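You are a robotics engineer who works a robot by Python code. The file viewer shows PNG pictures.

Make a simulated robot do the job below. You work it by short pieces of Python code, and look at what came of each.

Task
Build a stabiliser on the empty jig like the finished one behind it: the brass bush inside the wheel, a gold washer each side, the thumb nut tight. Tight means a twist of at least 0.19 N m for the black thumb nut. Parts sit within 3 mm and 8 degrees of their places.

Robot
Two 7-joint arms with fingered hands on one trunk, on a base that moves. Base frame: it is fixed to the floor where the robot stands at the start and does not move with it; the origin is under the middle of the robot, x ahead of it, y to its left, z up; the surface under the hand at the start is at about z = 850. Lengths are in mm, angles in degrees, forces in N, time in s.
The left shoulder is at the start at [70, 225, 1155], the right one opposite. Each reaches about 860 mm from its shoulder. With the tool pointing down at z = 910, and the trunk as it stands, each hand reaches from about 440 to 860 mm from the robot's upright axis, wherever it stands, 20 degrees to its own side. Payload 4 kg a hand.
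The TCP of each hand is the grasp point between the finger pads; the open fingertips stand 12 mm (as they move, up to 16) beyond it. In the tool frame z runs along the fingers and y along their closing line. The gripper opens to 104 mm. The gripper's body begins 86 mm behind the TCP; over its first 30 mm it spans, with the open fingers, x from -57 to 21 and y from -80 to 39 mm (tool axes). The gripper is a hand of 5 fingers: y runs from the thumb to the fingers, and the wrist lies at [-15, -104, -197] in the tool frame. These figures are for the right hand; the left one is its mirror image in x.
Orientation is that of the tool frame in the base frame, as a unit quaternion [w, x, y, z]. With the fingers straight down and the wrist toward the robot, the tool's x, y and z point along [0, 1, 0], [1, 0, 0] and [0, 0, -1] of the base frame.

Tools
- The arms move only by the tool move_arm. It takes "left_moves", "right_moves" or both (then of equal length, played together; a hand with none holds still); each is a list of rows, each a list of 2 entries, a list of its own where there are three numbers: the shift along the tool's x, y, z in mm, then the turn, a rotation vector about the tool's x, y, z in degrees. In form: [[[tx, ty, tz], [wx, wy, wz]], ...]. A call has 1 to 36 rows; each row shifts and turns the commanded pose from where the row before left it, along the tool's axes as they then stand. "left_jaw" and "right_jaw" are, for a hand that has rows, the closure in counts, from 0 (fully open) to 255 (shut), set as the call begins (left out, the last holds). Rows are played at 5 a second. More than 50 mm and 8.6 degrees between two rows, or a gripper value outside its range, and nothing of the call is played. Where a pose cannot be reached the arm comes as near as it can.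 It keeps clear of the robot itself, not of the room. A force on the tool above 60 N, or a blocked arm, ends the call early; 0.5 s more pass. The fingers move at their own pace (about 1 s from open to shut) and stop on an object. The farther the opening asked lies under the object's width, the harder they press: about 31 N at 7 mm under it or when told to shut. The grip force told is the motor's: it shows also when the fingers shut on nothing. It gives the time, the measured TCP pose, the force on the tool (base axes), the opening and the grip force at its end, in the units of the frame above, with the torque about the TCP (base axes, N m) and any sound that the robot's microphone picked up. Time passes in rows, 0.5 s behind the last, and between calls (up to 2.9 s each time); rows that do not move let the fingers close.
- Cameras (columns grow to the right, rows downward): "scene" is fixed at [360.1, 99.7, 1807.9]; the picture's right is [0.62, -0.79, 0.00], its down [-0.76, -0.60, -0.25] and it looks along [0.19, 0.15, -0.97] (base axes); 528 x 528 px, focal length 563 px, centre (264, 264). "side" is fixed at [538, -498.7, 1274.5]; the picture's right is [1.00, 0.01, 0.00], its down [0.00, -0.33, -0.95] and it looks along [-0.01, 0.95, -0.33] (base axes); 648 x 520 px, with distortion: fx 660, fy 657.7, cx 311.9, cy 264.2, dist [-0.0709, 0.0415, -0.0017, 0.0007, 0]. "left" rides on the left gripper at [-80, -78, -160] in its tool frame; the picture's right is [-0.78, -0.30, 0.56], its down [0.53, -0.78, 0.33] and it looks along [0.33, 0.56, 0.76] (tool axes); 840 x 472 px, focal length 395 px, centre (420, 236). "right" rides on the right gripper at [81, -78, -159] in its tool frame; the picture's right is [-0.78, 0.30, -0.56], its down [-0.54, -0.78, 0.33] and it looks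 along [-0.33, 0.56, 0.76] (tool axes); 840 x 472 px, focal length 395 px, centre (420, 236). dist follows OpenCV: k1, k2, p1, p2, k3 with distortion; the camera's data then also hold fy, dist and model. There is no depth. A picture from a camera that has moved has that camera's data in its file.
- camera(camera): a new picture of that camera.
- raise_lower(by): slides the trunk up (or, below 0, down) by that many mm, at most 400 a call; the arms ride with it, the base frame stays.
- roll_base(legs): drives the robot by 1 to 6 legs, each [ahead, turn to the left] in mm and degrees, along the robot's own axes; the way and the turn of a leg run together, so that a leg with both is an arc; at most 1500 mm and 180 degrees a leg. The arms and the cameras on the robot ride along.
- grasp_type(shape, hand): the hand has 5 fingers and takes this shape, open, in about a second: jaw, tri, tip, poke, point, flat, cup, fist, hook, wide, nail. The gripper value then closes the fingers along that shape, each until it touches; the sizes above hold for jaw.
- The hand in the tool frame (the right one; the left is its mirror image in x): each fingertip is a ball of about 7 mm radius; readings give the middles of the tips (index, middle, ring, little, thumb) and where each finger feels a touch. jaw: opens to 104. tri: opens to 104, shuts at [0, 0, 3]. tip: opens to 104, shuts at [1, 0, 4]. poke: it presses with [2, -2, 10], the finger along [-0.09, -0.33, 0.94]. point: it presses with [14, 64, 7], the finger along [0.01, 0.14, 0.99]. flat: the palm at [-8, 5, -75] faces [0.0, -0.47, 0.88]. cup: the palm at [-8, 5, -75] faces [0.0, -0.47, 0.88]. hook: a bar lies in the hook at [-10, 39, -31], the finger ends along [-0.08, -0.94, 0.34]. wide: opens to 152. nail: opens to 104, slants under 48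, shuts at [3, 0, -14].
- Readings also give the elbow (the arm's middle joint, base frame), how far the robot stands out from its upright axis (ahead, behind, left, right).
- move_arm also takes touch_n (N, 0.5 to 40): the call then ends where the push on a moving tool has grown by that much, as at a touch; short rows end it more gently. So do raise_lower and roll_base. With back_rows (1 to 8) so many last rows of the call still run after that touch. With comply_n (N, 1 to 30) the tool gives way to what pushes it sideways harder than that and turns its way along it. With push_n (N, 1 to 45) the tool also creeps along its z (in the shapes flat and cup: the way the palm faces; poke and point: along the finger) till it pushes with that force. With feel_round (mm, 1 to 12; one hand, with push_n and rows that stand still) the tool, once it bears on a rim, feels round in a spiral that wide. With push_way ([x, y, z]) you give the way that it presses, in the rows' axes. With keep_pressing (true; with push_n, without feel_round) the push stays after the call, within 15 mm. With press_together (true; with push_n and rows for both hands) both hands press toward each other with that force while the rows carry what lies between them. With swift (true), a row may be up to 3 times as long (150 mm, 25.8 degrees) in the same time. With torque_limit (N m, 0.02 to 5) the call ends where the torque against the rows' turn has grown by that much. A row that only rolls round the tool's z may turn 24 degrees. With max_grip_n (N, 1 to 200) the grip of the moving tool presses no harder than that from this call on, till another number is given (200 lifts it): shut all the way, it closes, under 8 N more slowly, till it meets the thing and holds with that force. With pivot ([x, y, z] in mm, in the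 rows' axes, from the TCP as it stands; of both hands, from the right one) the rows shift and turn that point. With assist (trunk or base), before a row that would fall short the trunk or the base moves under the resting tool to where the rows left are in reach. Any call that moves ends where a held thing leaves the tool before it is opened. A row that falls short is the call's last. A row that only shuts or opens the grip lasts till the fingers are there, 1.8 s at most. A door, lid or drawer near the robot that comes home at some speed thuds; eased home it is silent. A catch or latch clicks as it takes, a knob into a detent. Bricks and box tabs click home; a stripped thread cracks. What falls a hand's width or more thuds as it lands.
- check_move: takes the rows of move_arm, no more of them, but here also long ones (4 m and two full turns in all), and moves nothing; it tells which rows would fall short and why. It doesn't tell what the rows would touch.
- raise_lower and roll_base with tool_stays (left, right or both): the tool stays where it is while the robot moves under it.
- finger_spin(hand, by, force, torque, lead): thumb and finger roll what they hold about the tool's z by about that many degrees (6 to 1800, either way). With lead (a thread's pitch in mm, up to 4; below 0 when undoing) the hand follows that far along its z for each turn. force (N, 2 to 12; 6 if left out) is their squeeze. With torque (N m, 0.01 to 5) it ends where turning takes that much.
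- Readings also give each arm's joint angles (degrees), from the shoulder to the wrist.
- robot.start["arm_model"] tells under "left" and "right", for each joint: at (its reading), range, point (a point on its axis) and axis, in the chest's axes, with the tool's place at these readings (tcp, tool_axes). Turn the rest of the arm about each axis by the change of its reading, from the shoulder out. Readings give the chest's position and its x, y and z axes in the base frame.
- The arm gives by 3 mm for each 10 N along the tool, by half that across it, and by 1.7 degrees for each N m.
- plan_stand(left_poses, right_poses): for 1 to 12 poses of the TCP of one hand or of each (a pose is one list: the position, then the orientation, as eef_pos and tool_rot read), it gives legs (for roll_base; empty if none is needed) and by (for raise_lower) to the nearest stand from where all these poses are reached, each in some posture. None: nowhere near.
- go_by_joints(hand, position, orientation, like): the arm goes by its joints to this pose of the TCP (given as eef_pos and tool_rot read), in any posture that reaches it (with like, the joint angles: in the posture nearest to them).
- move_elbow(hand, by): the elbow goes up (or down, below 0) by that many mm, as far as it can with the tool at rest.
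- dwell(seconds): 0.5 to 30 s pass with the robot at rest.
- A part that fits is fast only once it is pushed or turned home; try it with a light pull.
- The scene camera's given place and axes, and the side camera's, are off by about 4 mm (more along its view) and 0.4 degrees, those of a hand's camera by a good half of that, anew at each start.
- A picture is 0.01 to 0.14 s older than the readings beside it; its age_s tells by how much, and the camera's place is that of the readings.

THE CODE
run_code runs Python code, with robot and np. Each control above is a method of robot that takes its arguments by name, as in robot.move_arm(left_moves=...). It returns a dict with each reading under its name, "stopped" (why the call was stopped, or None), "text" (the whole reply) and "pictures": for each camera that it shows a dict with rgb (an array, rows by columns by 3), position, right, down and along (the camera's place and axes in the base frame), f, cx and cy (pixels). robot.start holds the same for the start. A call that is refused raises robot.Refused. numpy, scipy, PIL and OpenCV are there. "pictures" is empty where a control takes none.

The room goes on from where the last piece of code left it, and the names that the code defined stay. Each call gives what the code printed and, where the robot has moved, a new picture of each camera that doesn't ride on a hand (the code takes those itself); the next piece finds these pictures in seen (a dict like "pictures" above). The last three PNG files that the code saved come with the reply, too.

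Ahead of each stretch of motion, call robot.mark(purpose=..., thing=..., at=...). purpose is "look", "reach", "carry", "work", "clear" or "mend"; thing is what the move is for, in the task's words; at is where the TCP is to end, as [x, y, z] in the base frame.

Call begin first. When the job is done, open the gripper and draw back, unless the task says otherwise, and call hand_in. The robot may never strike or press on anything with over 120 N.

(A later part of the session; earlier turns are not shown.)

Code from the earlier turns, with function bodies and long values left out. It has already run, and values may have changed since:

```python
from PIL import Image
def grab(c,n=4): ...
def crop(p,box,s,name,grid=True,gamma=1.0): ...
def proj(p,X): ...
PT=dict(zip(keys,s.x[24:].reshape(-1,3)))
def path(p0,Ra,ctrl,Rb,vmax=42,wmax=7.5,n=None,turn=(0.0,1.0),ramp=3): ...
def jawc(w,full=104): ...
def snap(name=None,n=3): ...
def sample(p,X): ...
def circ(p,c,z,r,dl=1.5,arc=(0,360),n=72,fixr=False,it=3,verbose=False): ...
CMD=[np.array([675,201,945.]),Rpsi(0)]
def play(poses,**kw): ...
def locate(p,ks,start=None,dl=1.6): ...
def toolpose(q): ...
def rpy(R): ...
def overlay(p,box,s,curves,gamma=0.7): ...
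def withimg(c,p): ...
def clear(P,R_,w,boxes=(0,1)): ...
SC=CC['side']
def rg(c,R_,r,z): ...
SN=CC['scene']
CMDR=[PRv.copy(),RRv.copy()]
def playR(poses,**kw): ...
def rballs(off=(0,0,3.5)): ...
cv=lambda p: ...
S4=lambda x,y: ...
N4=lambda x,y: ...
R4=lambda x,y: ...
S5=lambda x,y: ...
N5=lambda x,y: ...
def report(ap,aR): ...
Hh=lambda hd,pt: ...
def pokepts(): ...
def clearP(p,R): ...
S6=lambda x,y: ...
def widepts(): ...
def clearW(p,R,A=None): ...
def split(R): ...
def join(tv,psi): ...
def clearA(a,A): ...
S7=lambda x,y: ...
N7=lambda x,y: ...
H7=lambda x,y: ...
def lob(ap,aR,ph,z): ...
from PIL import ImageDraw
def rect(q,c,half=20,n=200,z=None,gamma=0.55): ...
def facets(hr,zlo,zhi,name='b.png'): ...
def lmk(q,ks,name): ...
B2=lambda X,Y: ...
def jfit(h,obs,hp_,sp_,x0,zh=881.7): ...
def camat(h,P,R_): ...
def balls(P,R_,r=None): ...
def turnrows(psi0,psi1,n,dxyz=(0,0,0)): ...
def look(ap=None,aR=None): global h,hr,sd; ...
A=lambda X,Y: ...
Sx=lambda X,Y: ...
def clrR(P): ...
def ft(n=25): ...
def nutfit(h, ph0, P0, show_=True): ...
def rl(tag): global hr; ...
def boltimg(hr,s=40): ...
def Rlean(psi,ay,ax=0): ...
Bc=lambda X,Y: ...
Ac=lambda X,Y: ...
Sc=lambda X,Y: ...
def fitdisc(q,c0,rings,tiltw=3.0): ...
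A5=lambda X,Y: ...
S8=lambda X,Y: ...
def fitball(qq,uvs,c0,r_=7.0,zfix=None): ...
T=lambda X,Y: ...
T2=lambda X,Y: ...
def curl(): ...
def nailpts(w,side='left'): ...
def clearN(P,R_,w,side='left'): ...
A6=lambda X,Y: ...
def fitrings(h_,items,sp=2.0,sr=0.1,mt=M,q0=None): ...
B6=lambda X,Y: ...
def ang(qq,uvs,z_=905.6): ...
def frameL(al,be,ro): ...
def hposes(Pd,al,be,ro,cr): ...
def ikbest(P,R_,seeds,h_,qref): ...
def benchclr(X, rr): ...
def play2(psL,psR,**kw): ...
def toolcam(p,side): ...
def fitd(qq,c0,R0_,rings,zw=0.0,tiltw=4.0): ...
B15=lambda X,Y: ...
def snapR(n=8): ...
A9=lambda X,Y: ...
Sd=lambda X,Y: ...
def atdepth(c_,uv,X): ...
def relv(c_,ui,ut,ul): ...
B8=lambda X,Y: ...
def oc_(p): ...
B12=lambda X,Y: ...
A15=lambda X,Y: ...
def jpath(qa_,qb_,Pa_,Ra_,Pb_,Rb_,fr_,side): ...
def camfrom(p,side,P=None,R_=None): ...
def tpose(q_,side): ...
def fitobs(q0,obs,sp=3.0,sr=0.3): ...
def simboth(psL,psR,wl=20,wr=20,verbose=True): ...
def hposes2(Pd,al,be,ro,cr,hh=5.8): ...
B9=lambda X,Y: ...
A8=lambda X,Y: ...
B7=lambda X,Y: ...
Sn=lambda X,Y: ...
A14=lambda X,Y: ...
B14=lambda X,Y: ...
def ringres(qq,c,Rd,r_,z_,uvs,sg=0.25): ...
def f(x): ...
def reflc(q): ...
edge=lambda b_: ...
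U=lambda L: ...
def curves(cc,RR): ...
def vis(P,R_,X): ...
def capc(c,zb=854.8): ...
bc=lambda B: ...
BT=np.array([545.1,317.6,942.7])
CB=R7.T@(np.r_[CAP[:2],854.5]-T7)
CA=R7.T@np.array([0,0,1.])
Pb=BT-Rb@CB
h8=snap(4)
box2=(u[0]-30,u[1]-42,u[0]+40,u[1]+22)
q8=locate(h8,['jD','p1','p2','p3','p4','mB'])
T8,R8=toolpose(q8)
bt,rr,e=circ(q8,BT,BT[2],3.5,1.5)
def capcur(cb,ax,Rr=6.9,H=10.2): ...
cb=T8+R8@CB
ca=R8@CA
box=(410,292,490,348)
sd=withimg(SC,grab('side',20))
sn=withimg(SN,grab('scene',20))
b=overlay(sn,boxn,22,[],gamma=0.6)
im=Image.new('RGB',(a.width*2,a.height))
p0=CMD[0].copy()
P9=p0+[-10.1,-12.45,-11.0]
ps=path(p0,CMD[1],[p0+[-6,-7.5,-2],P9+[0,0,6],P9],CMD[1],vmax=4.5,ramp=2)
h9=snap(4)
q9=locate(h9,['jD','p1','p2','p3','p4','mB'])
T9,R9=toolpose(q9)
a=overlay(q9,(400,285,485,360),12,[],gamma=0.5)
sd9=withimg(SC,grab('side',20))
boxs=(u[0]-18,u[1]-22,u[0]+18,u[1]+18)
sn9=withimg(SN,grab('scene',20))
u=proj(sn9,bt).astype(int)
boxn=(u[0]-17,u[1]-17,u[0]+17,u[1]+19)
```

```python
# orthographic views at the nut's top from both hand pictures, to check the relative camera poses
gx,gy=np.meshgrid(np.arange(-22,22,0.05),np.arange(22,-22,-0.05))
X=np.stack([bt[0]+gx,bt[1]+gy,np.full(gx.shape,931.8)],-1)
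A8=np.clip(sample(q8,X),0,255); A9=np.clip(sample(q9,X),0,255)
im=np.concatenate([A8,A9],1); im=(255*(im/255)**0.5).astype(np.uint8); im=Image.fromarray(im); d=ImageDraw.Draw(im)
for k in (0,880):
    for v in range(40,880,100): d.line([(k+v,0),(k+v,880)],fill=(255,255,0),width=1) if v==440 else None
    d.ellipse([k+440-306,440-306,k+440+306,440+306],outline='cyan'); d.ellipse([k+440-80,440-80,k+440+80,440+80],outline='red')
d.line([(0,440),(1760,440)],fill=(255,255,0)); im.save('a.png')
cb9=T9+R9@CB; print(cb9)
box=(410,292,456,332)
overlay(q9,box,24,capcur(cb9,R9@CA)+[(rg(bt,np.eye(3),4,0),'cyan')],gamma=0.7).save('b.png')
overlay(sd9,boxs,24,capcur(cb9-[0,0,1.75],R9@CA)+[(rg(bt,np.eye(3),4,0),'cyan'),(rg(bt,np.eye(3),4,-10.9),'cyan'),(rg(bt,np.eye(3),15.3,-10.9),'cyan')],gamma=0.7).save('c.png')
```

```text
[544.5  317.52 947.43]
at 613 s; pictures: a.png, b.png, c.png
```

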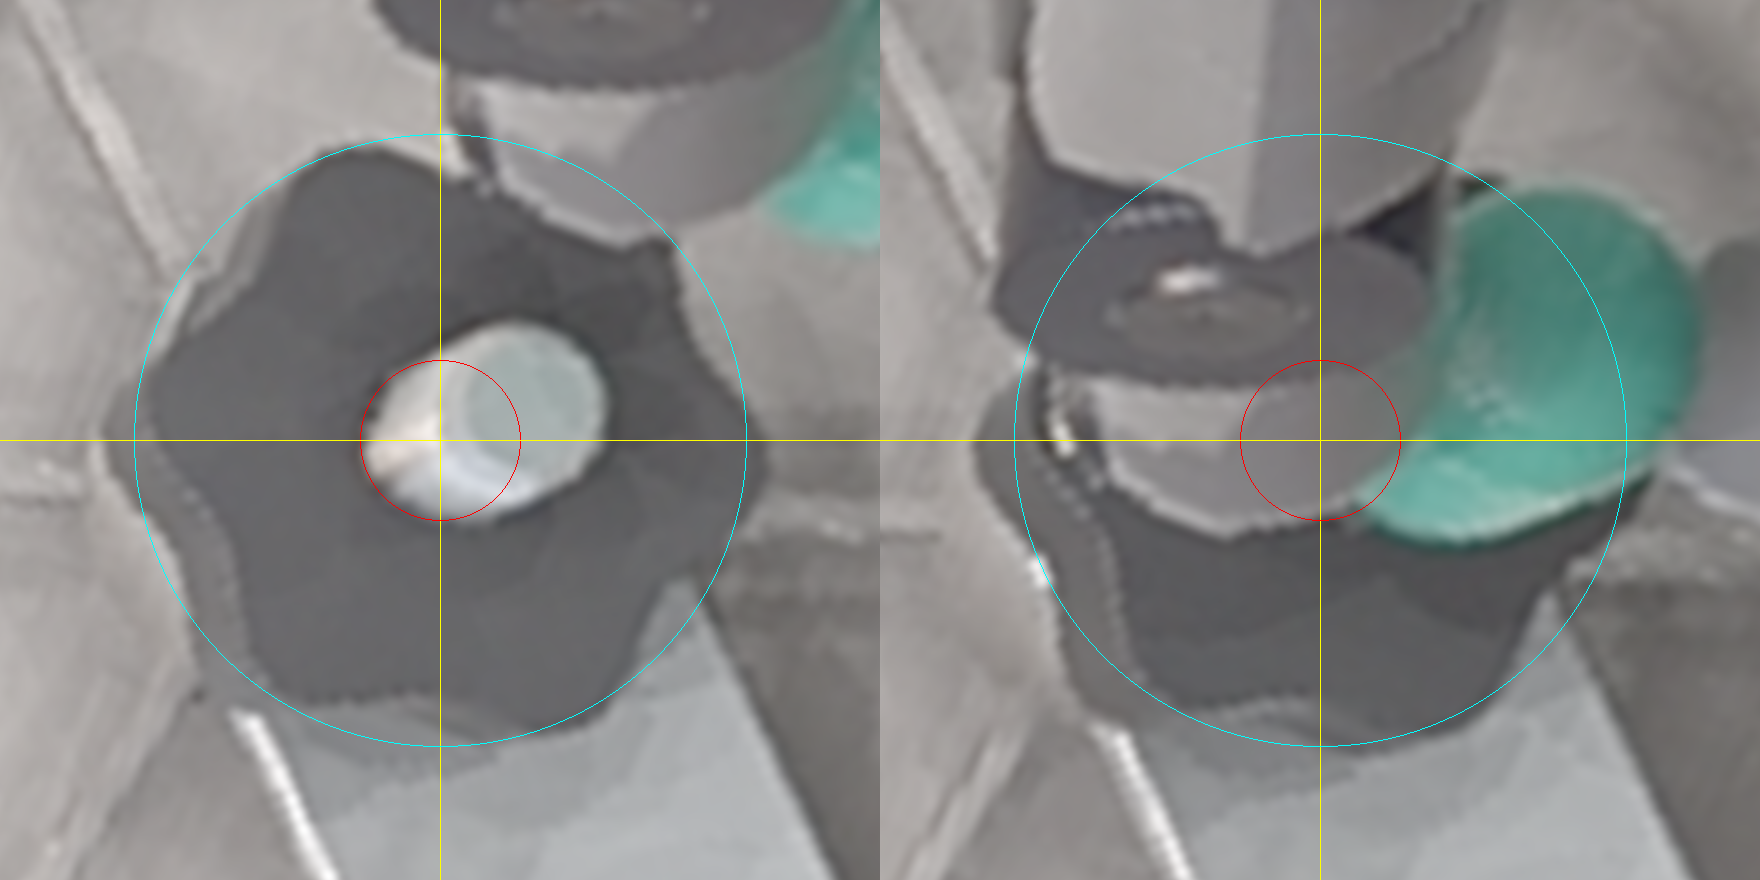

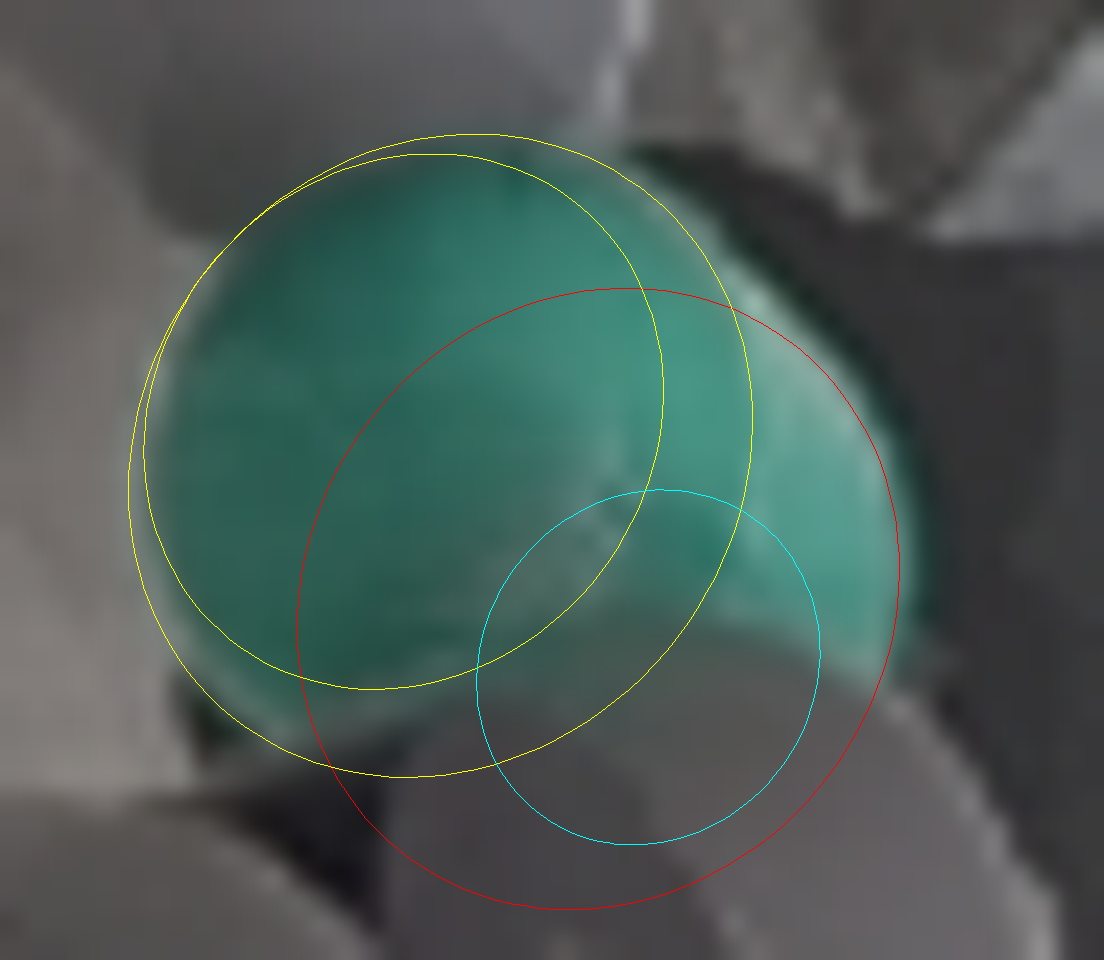

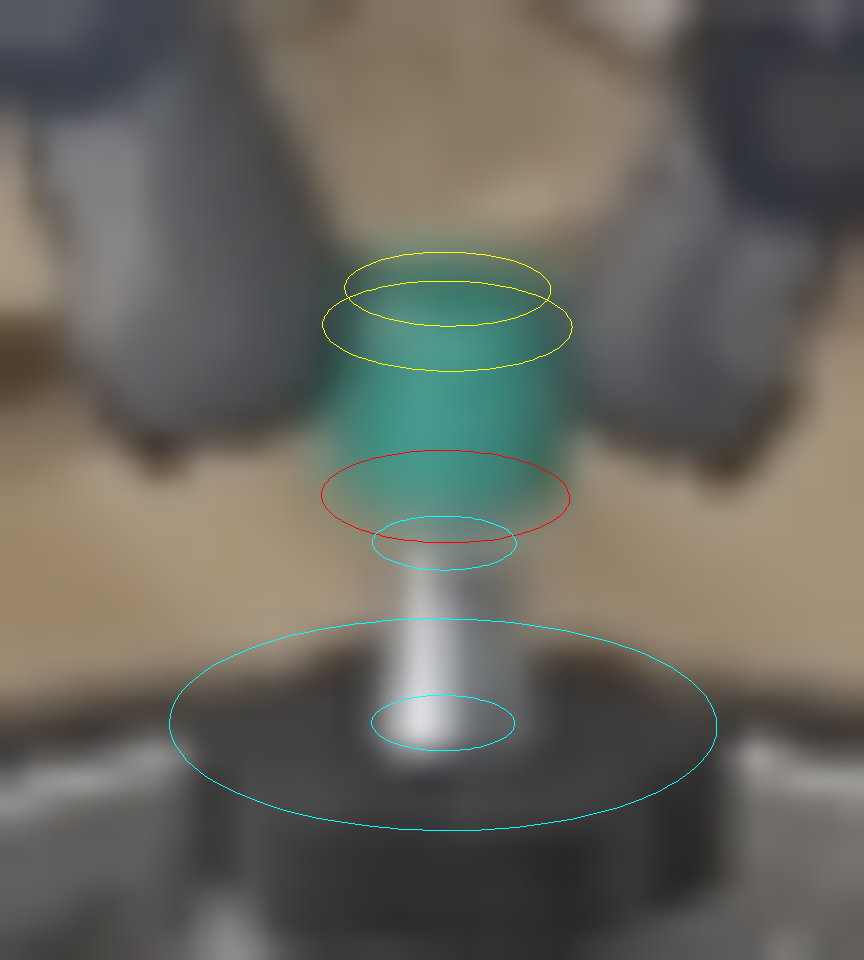

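```python
p0=CMD[0].copy()
ds=[0.7,1.4,2.0,2.5,3.0,3.5,4.0,4.6,5.3,6.1,7,8,9,9.8,10.5,11.1,11.7,12.2]
r=play([(p0+[0.05,-0.05,-d],CMD[1]) for d in ds],touch_n=1.8)
h10=snap(4); q10=locate(h10,['jD','p1','p2','p3','p4','mB']); T10,R10=toolpose(q10); print(T10,T10-T9,rpy(R10))
overlay(q10,(400,285,485,360),12,[],gamma=0.5).save('a.png')
sd10=withimg(SC,grab('side',20)); overlay(sd10,boxs,24,[],gamma=0.7).save('b.png')
```

```text
t 616.7 stop None | pos [545.8 319.  951.1] rpy [-14.14  -0.03  -0.24] F [0.7, 0.3, 0.1] T [-0.01, 0.01, 0.0] w 6.3 gf 3.0
    left_fingertips: [[-1.5, 9.6, 4.9], [8.9, -2.4, -52.6], [24.8, -6.4, -61.4], [35.4, -7.0, -66.0], [-0.9, -12.4, 2.9]]
    left_touch: [[-1.2, 5.7, 4.3], -, -, -, [-1.2, -8.2, 3.2]]
    left joints allow a turn about the tool's z of: [180.0, -150.0]
   cmd [545.83 319.34 953.75] fk [545.71 316.82 950.53]
   jD [ 0.86 -1.89] 0.06;   p1 [-0.07 -1.5 ] 0.11;   p2 [-0.5  -0.69] 0.06;   p3 [-0.73 -0.65] 0.03;   p4 [-0.35 -0.19] 0.12;   mB [ 2.31 -0.27] 0.2;
  d [ 0.29  1.47 -0.29 -0.13  0.02  0.02] res 1.8315582694129944 tcp [544.87 320.75 952.06] cmd [545.83 319.34 953.75]
[545.21 319.49 951.9 ] [ -0.04  -0.33 -11.77] [-14.3   -0.05  -0.26]
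at 617 s; pictures: scene, side, a.png, b.png
```

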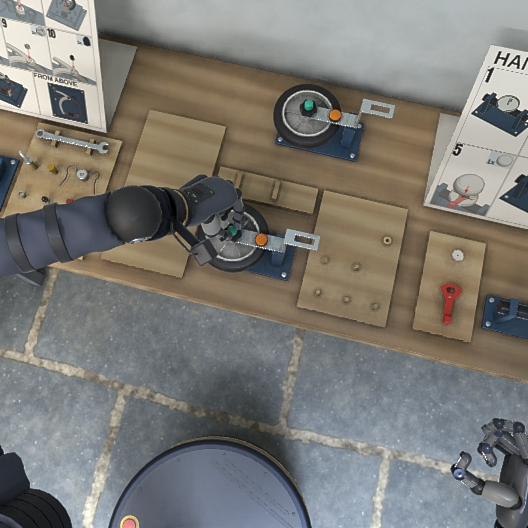

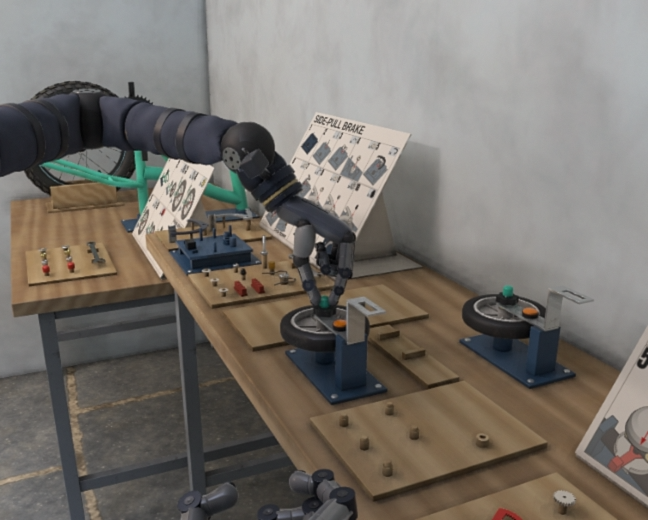

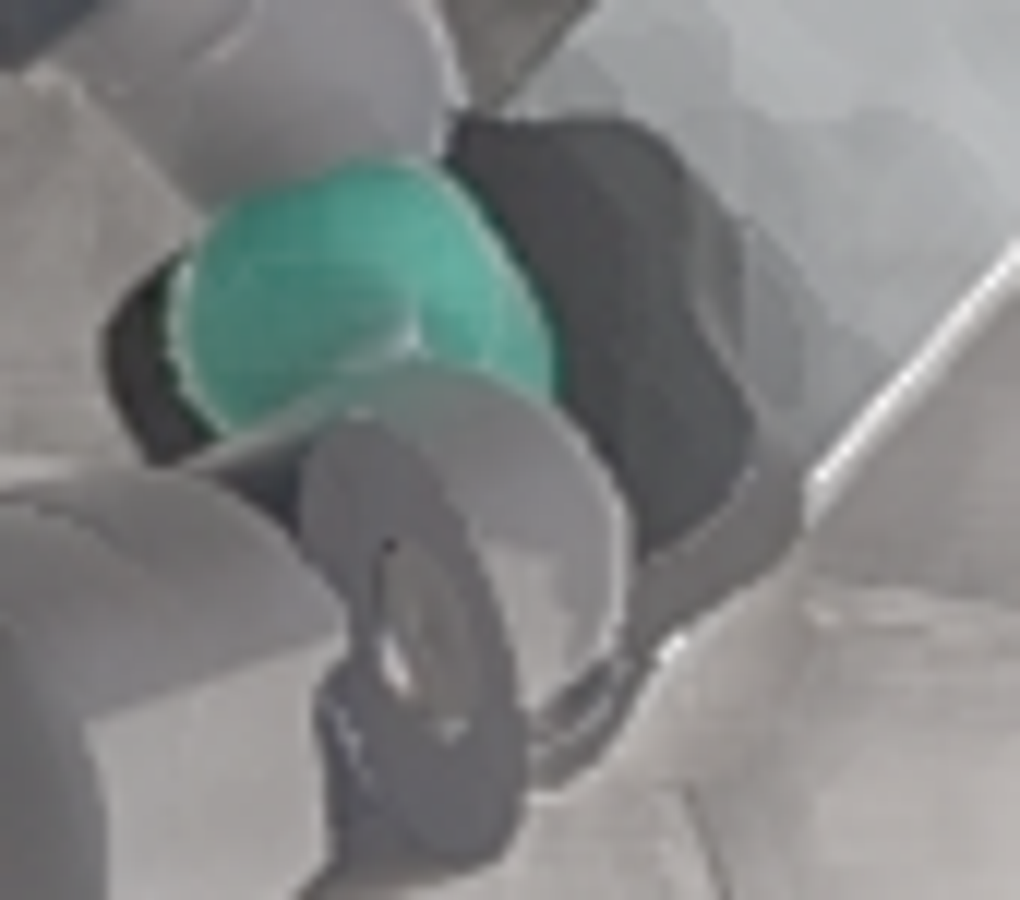

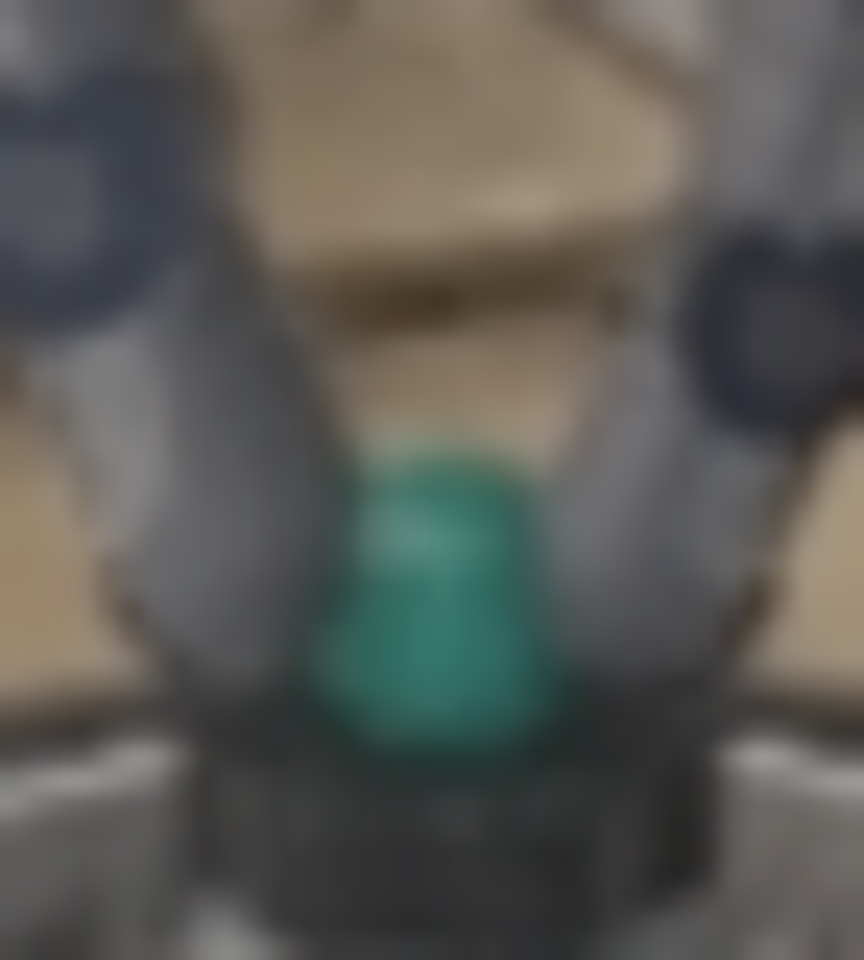

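```python
robot.mark(purpose='work',thing='green cap',at=[float(x) for x in T10-[0,0,2.5]])
p0=CMD[0].copy()
ds=[0.5,1.0,1.5,2.0,2.5,3.0,3.4]
r=play([(p0+[0,0,-d],CMD[1]) for d in ds],touch_n=6)
h11=snap(4); q11=locate(h11,['jD','p1','p2','p3','p4','mB']); T11,R11=toolpose(q11); print(T11,T11-T10,rpy(R11))
overlay(q11,(400,285,485,360),12,[],gamma=0.5).save('a.png')
sd11=withimg(SC,grab('side',20)); overlay(sd11,boxs,24,[],gamma=0.6).save('b.png')
```

```text
t 618.3 stop None | pos [544.3 318.  947.2] rpy [-14.14  -0.03  -0.24] F [0.8, -0.5, 2.3] T [-0.05, 0.0, 0.02] w 6.3 gf 3.4
    left_fingertips: [[-1.5, 9.6, 4.9], [8.9, -2.4, -52.6], [24.8, -6.4, -61.4], [35.4, -7.0, -66.0], [-0.9, -12.4, 2.9]]
    left_touch: [[-0.9, 5.5, 4.4], -, -, -, [-0.5, -8.0, 2.1]]
    left joints allow a turn about the tool's z of: [180.0, -150.0]
   cmd [545.83 319.34 950.35] fk [546.28 316.93 948.93]
   jD [ 0.75 -1.11] 0.04;   p1 [ 0.93 -1.6 ] 0.11;   p2 [ 0.59 -1.1 ] 0.12;   p3 [ 1.08 -1.58] 0.11;   p4 [ 1.06 -0.91] 0.16;   mB [ 1.51 -0.8 ] 0.08;
  d [-0.47  0.91 -0.58  0.    0.03  0.02] res 0.5278402330582139 tcp [544.91 320.39 948.18] cmd [545.83 319.34 950.35]
[545.32 319.77 948.21] [ 0.11  0.29 -3.69] [-14.07  -0.07  -0.28]
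at 618 s; pictures: scene, side, a.png, b.png
```

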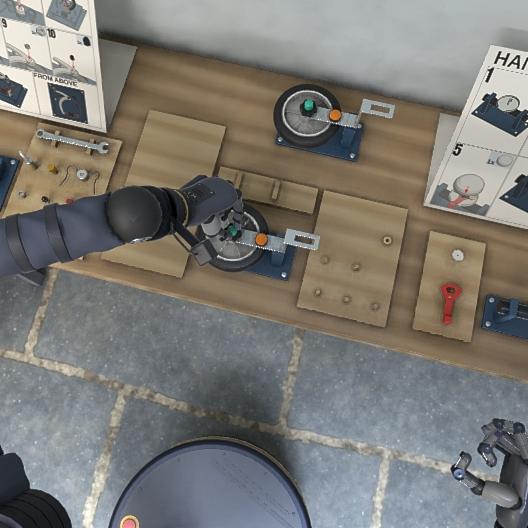

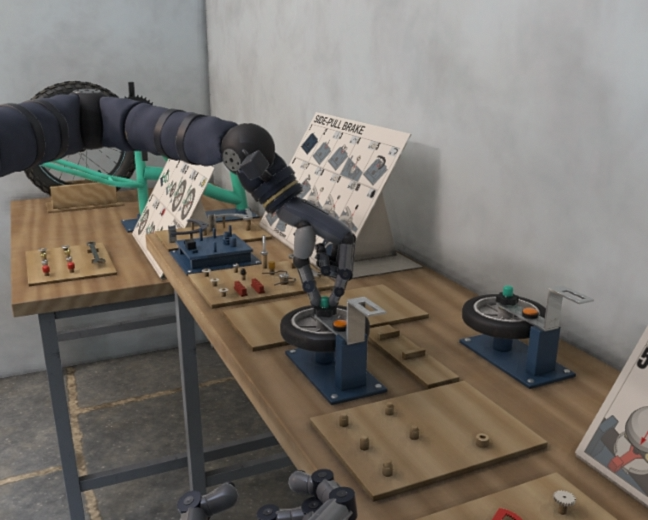

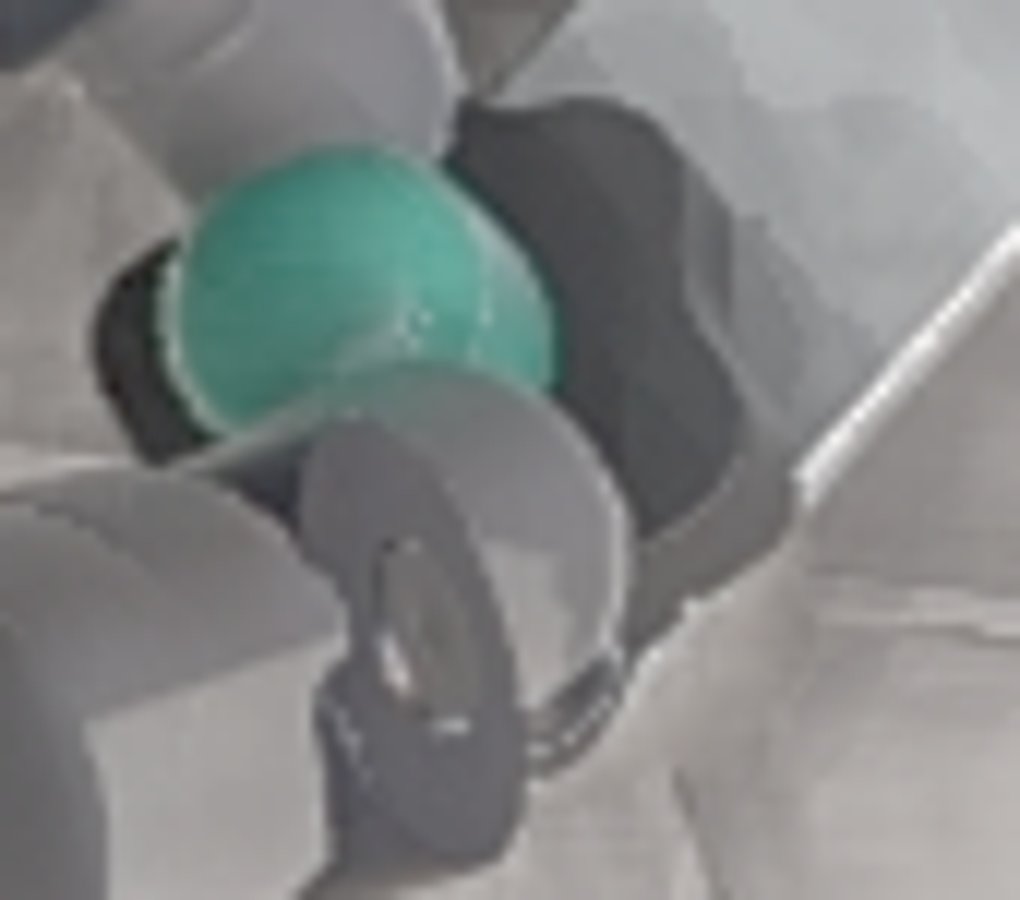

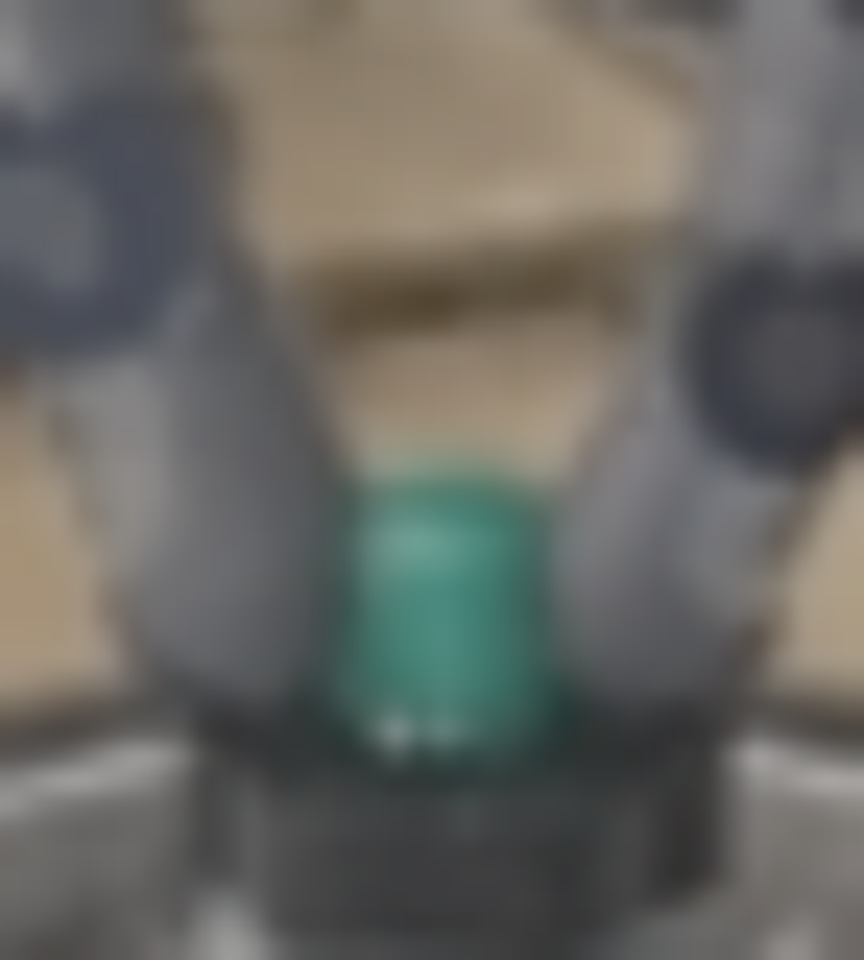

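```python
p0=CMD[0].copy()
robot.mark(purpose='work',thing='green cap',at=[float(x) for x in T11+[0,0,11]])
r=play([(p0+[-0.8*min(d/17,1),0,d],CMD[1]) for d in (0.5,2,7,13,17,18)],left_jaw=jawc(19))
h12=snap(3); sd12=withimg(SC,grab('side',16))
overlay(q11|{'rgb':h12['rgb']},(400,285,485,360),12,[],gamma=0.5).save('a.png')
u=proj(sd12,PT['mcap']).astype(int); boxm=(u[0]-18,u[1]-19,u[0]+18,u[1]+21)
a=overlay(sd12,boxs,22,[],gamma=0.6); b=overlay(sd12,boxm,22,[],gamma=0.6)
im=Image.new('RGB',(a.width*2,a.height)); im.paste(a,(0,0)); im.paste(b,(a.width,0)); im.save('b.png')
```

```text
t 620.5 stop None | pos [546.  318.2 965.2] rpy [-14.14  -0.03  -0.24] F [0.5, 0.6, -1.3] T [-0.02, 0.02, 0.06] w 20.0 gf 0.0
    left_fingertips: [[-0.1, 17.2, 4.8], [7.7, -3.5, -47.4], [24.4, -7.4, -56.0], [36.2, -8.3, -61.3], [-0.3, -17.6, 3.0]]
    left joints allow a turn about the tool's z of: [180.0, -150.0]
   cmd [545.03 319.34 968.35] fk [545.44 317.75 964.6 ]
at 621 s; pictures: scene, side, a.png, b.png
```

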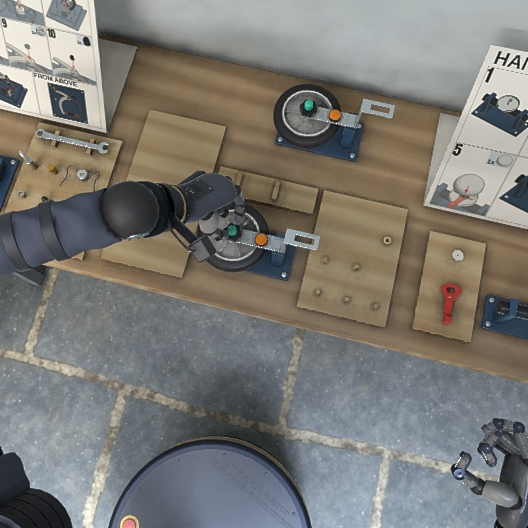

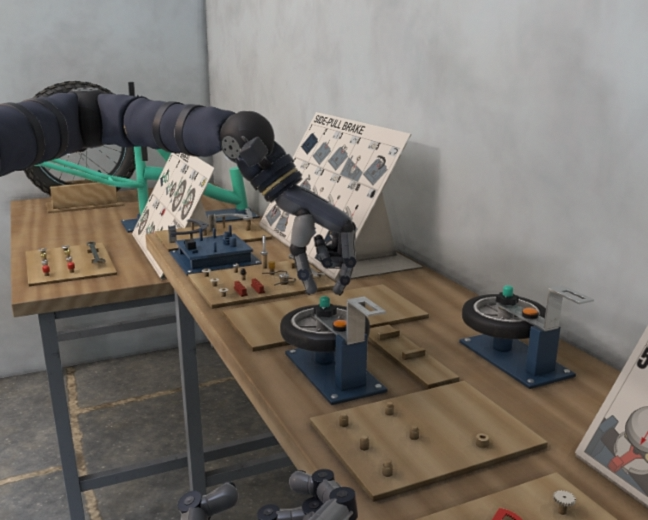

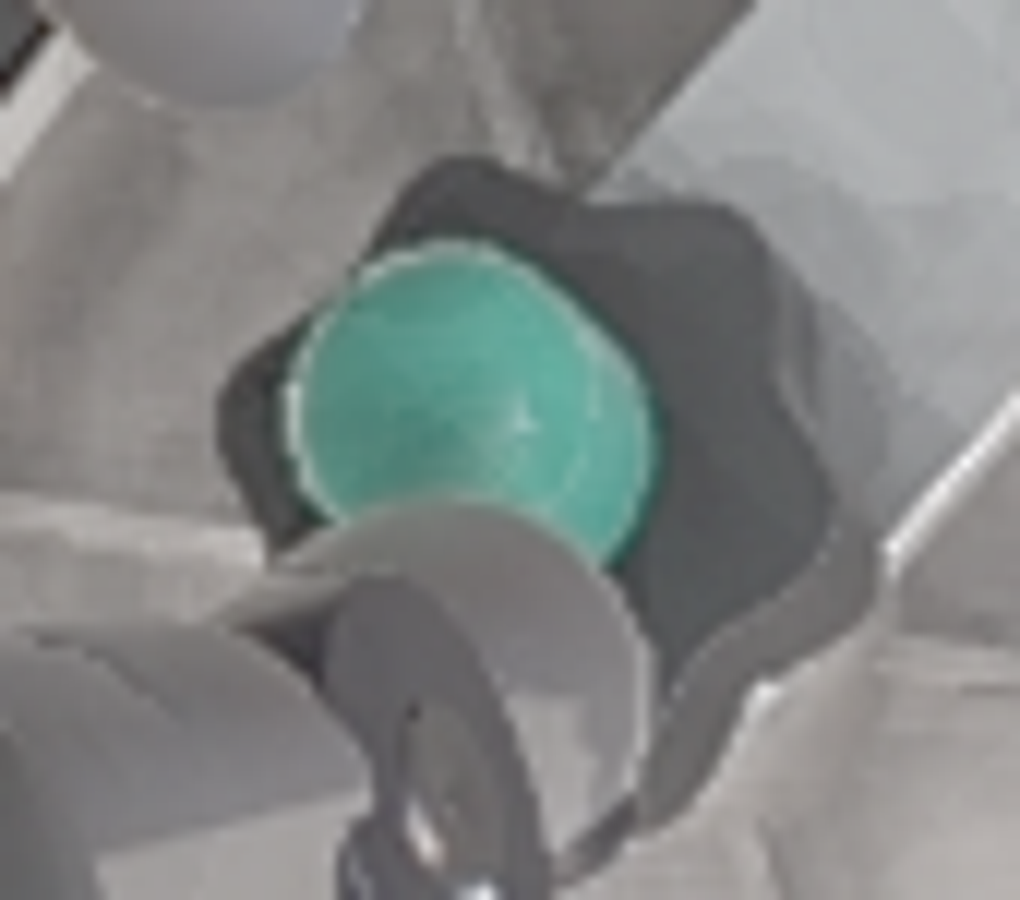

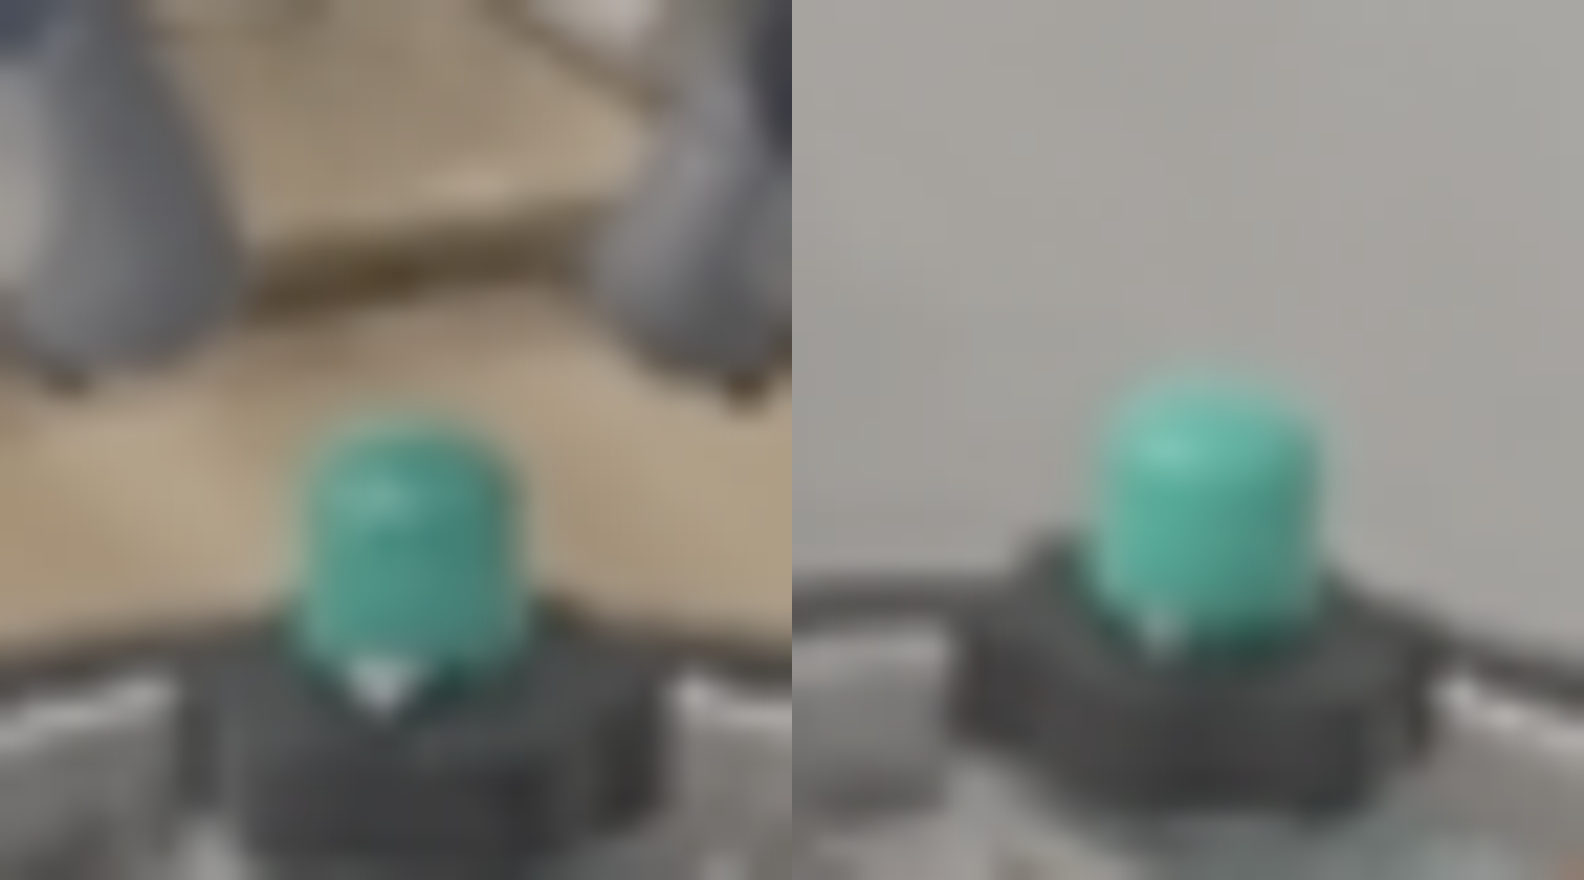

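```python
p0=CMD[0].copy()
ds=[0,0.3,1.2,2.6,3.8,4.8,5.6,6.3,7.0,7.6,8.2,8.8,9.4,10.0,10.6,11.2]
r=play([(p0+[0,0,-d],CMD[1]) for d in ds],left_jaw=255,max_grip_n=12,touch_n=7)
h13=snap(3); sd13=withimg(SC,grab('side',16))
overlay(q11|{'rgb':h13['rgb']},(400,285,485,360),12,[],gamma=0.5).save('a.png')
overlay(sd13,boxs,22,[],gamma=0.6).save('b.png')
```

```text
t 624.3 stop stopped in row 14 (left hand): the force on the tool changed by as much as was asked; the commanded pose now lies on the row's line, as far along as the tool got | pos [545.3 318.5 960. ] rpy [-14.22  -0.11  -0.23] F [0.2, -0.1, 1.8] T [0.0, 0.01, -0.01] w 0.0 gf 11.3
    left_fingertips: [[-2.5, 1.9, 3.6], [7.8, -2.4, -50.5], [25.0, -7.0, -58.4], [35.6, -8.2, -63.5], [1.8, -7.0, 3.0]]
    left joints allow a turn about the tool's z of: [180.0, -150.0]
    heard: snap
    stopped in row 14 (left hand): the force on the tool changed by as much as was asked; the commanded pose now lies on the row's line, as far along as the tool got
   cmd [545.03 319.34 957.15] fk [545.64 317.55 960.96]
at 624 s; pictures: scene, side, a.png, b.png
```

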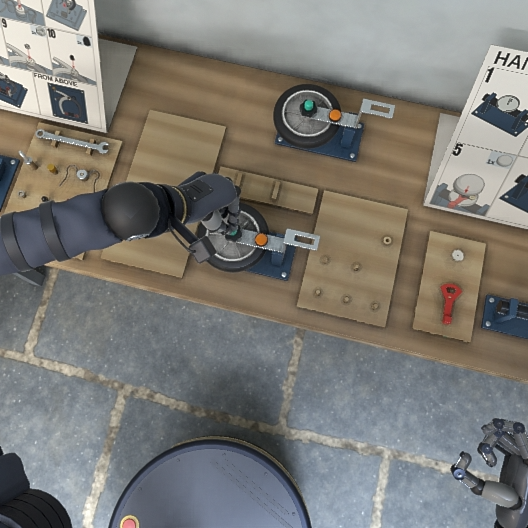

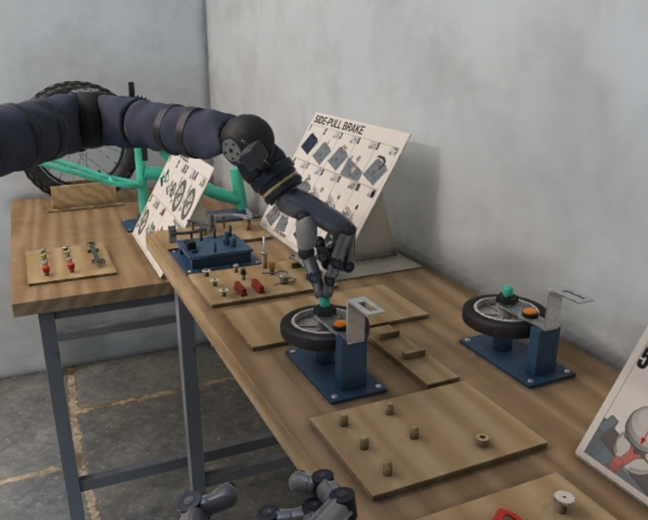

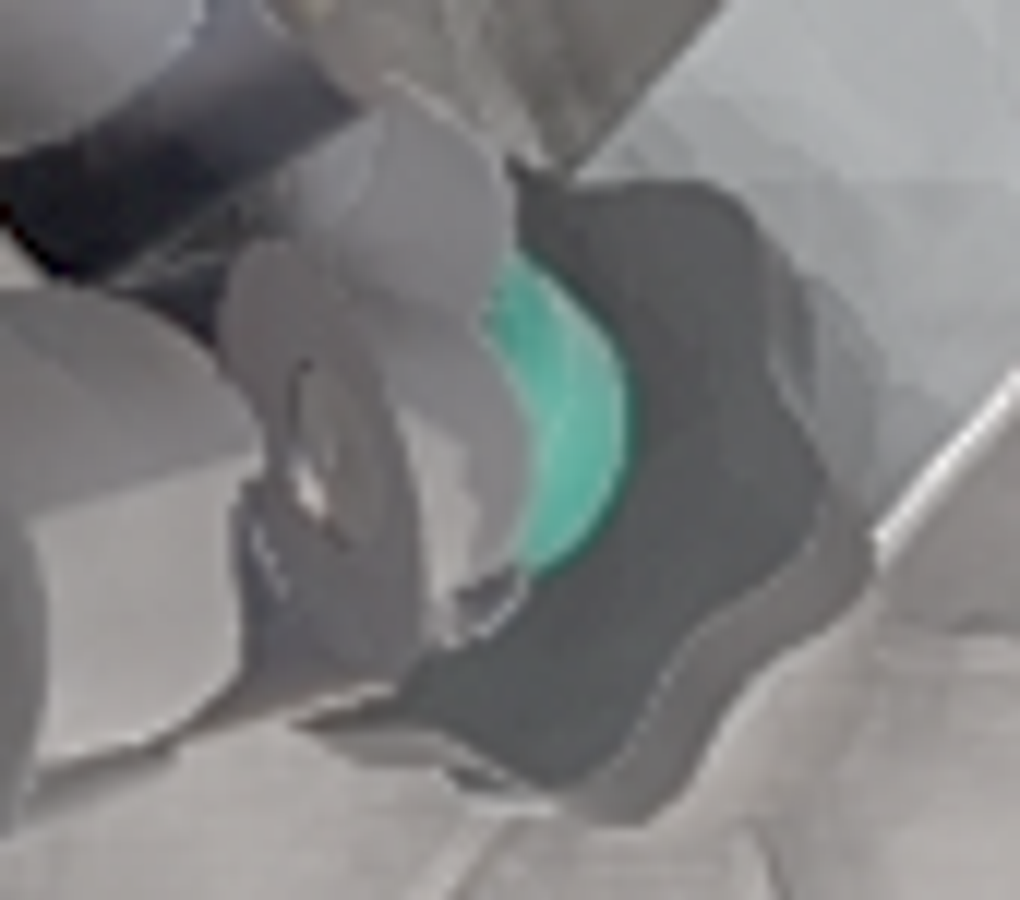

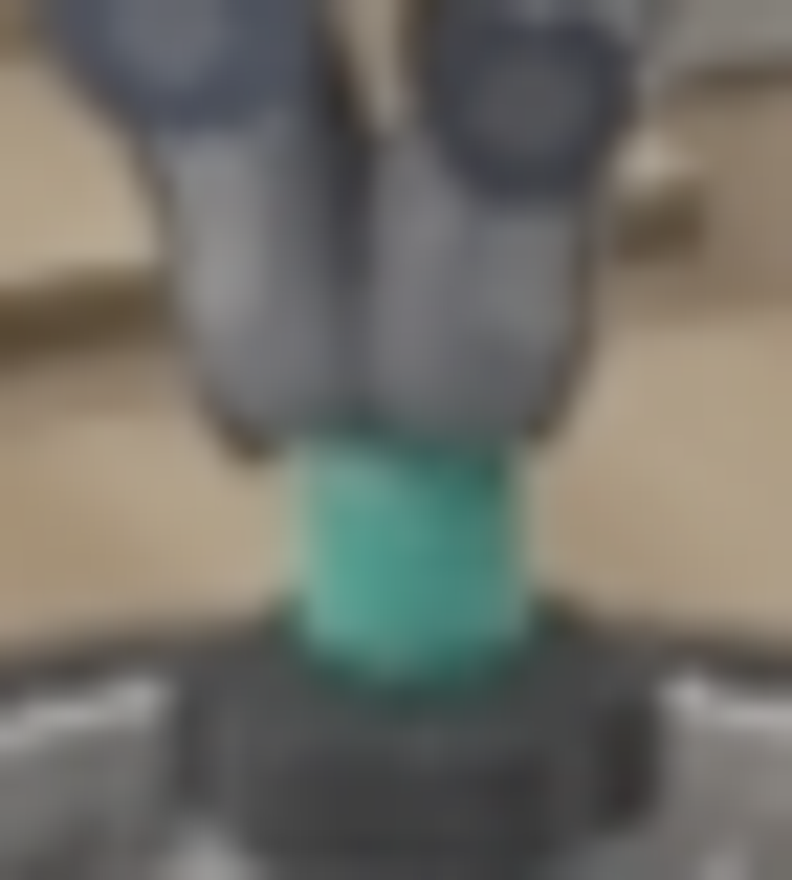

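```python
CMD[0]=np.array([545.03,319.34,962.5]); p0=CMD[0].copy(); Pe=np.array([490,420,1040.])
ps=path(p0,CMD[1],[p0+[0,0,55],Pe+[20,-45,0],Pe],Rlean(0,-8),vmax=22,ramp=2,turn=(0.3,1))
print(len(ps),min(clear(P,R_,104,(0,1)) for P,R_ in ps))
robot.mark(purpose='clear',thing='green cap',at=[float(x) for x in Pe])
r=play2(ps,[(CMDR[0].copy(),CMDR[1])]*len(ps),left_jaw=0,right_jaw=0)
hF=snap(4); Image.fromarray(hF['rgb']).save('hF.png')
sdF=withimg(SC,grab('side',16)); snF=withimg(SN,grab('scene',16))
a=overlay(sdF,(268,270,408,410),6,[],gamma=0.65); b=overlay(sdF,(452,262,602,402),6,[],gamma=0.65)
im=Image.new('RGB',(a.width+b.width,a.height)); im.paste(a,(0,0)); im.paste(b,(a.width,0)); im.save('a.png')
a=overlay(snF,(190,185,335,290),6,[],gamma=0.7); b=overlay(snF,(265,65,410,170),6,[],gamma=0.7)
im=Image.new('RGB',(a.width+b.width,a.height)); im.paste(a,(0,0)); im.paste(b,(a.width,0)); im.save('b.png')
```

```text
9 66.2
t 626.5 stop None | pos [ 491.4  420.6 1036.5] rpy [-8.27 -0.18 -0.23] F [0.1, 0.5, -0.1] T [0.02, 0.02, 0.0] w 100.0 gf 0.1
    left_fingertips: [[-0.2, 54.7, 2.4], [8.4, -3.1, -47.2], [25.1, -7.1, -55.9], [36.1, -7.3, -61.6], [-0.3, -59.2, 1.7]]
    left joints allow a turn about the tool's z of: [170.0, -160.0]
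    right joints allow a turn about the tool's z of: [50.0, -130.0]
t 626.5 stop None | pos [ 502.7 -139.5 1003.2] rpy [ 94.95 -13.45  -1.33] F [-0.2, 0.0, 0.9] T [0.01, 0.02, -0.02] w 97.4 gf 0.0
    right_fingertips: [[-0.1, 57.6, 1.9], [-9.6, -4.0, -46.6], [-25.2, -7.0, -54.6], [-35.9, -7.8, -61.4], [-0.3, -59.6, 0.4]]
    left joints allow a turn about the tool's z of: [170.0, -160.0]
    right joints allow a turn about the tool's z of: [50.0, -130.0]
at 630 s; pictures: scene, side, hF.png, a.png, b.png
```

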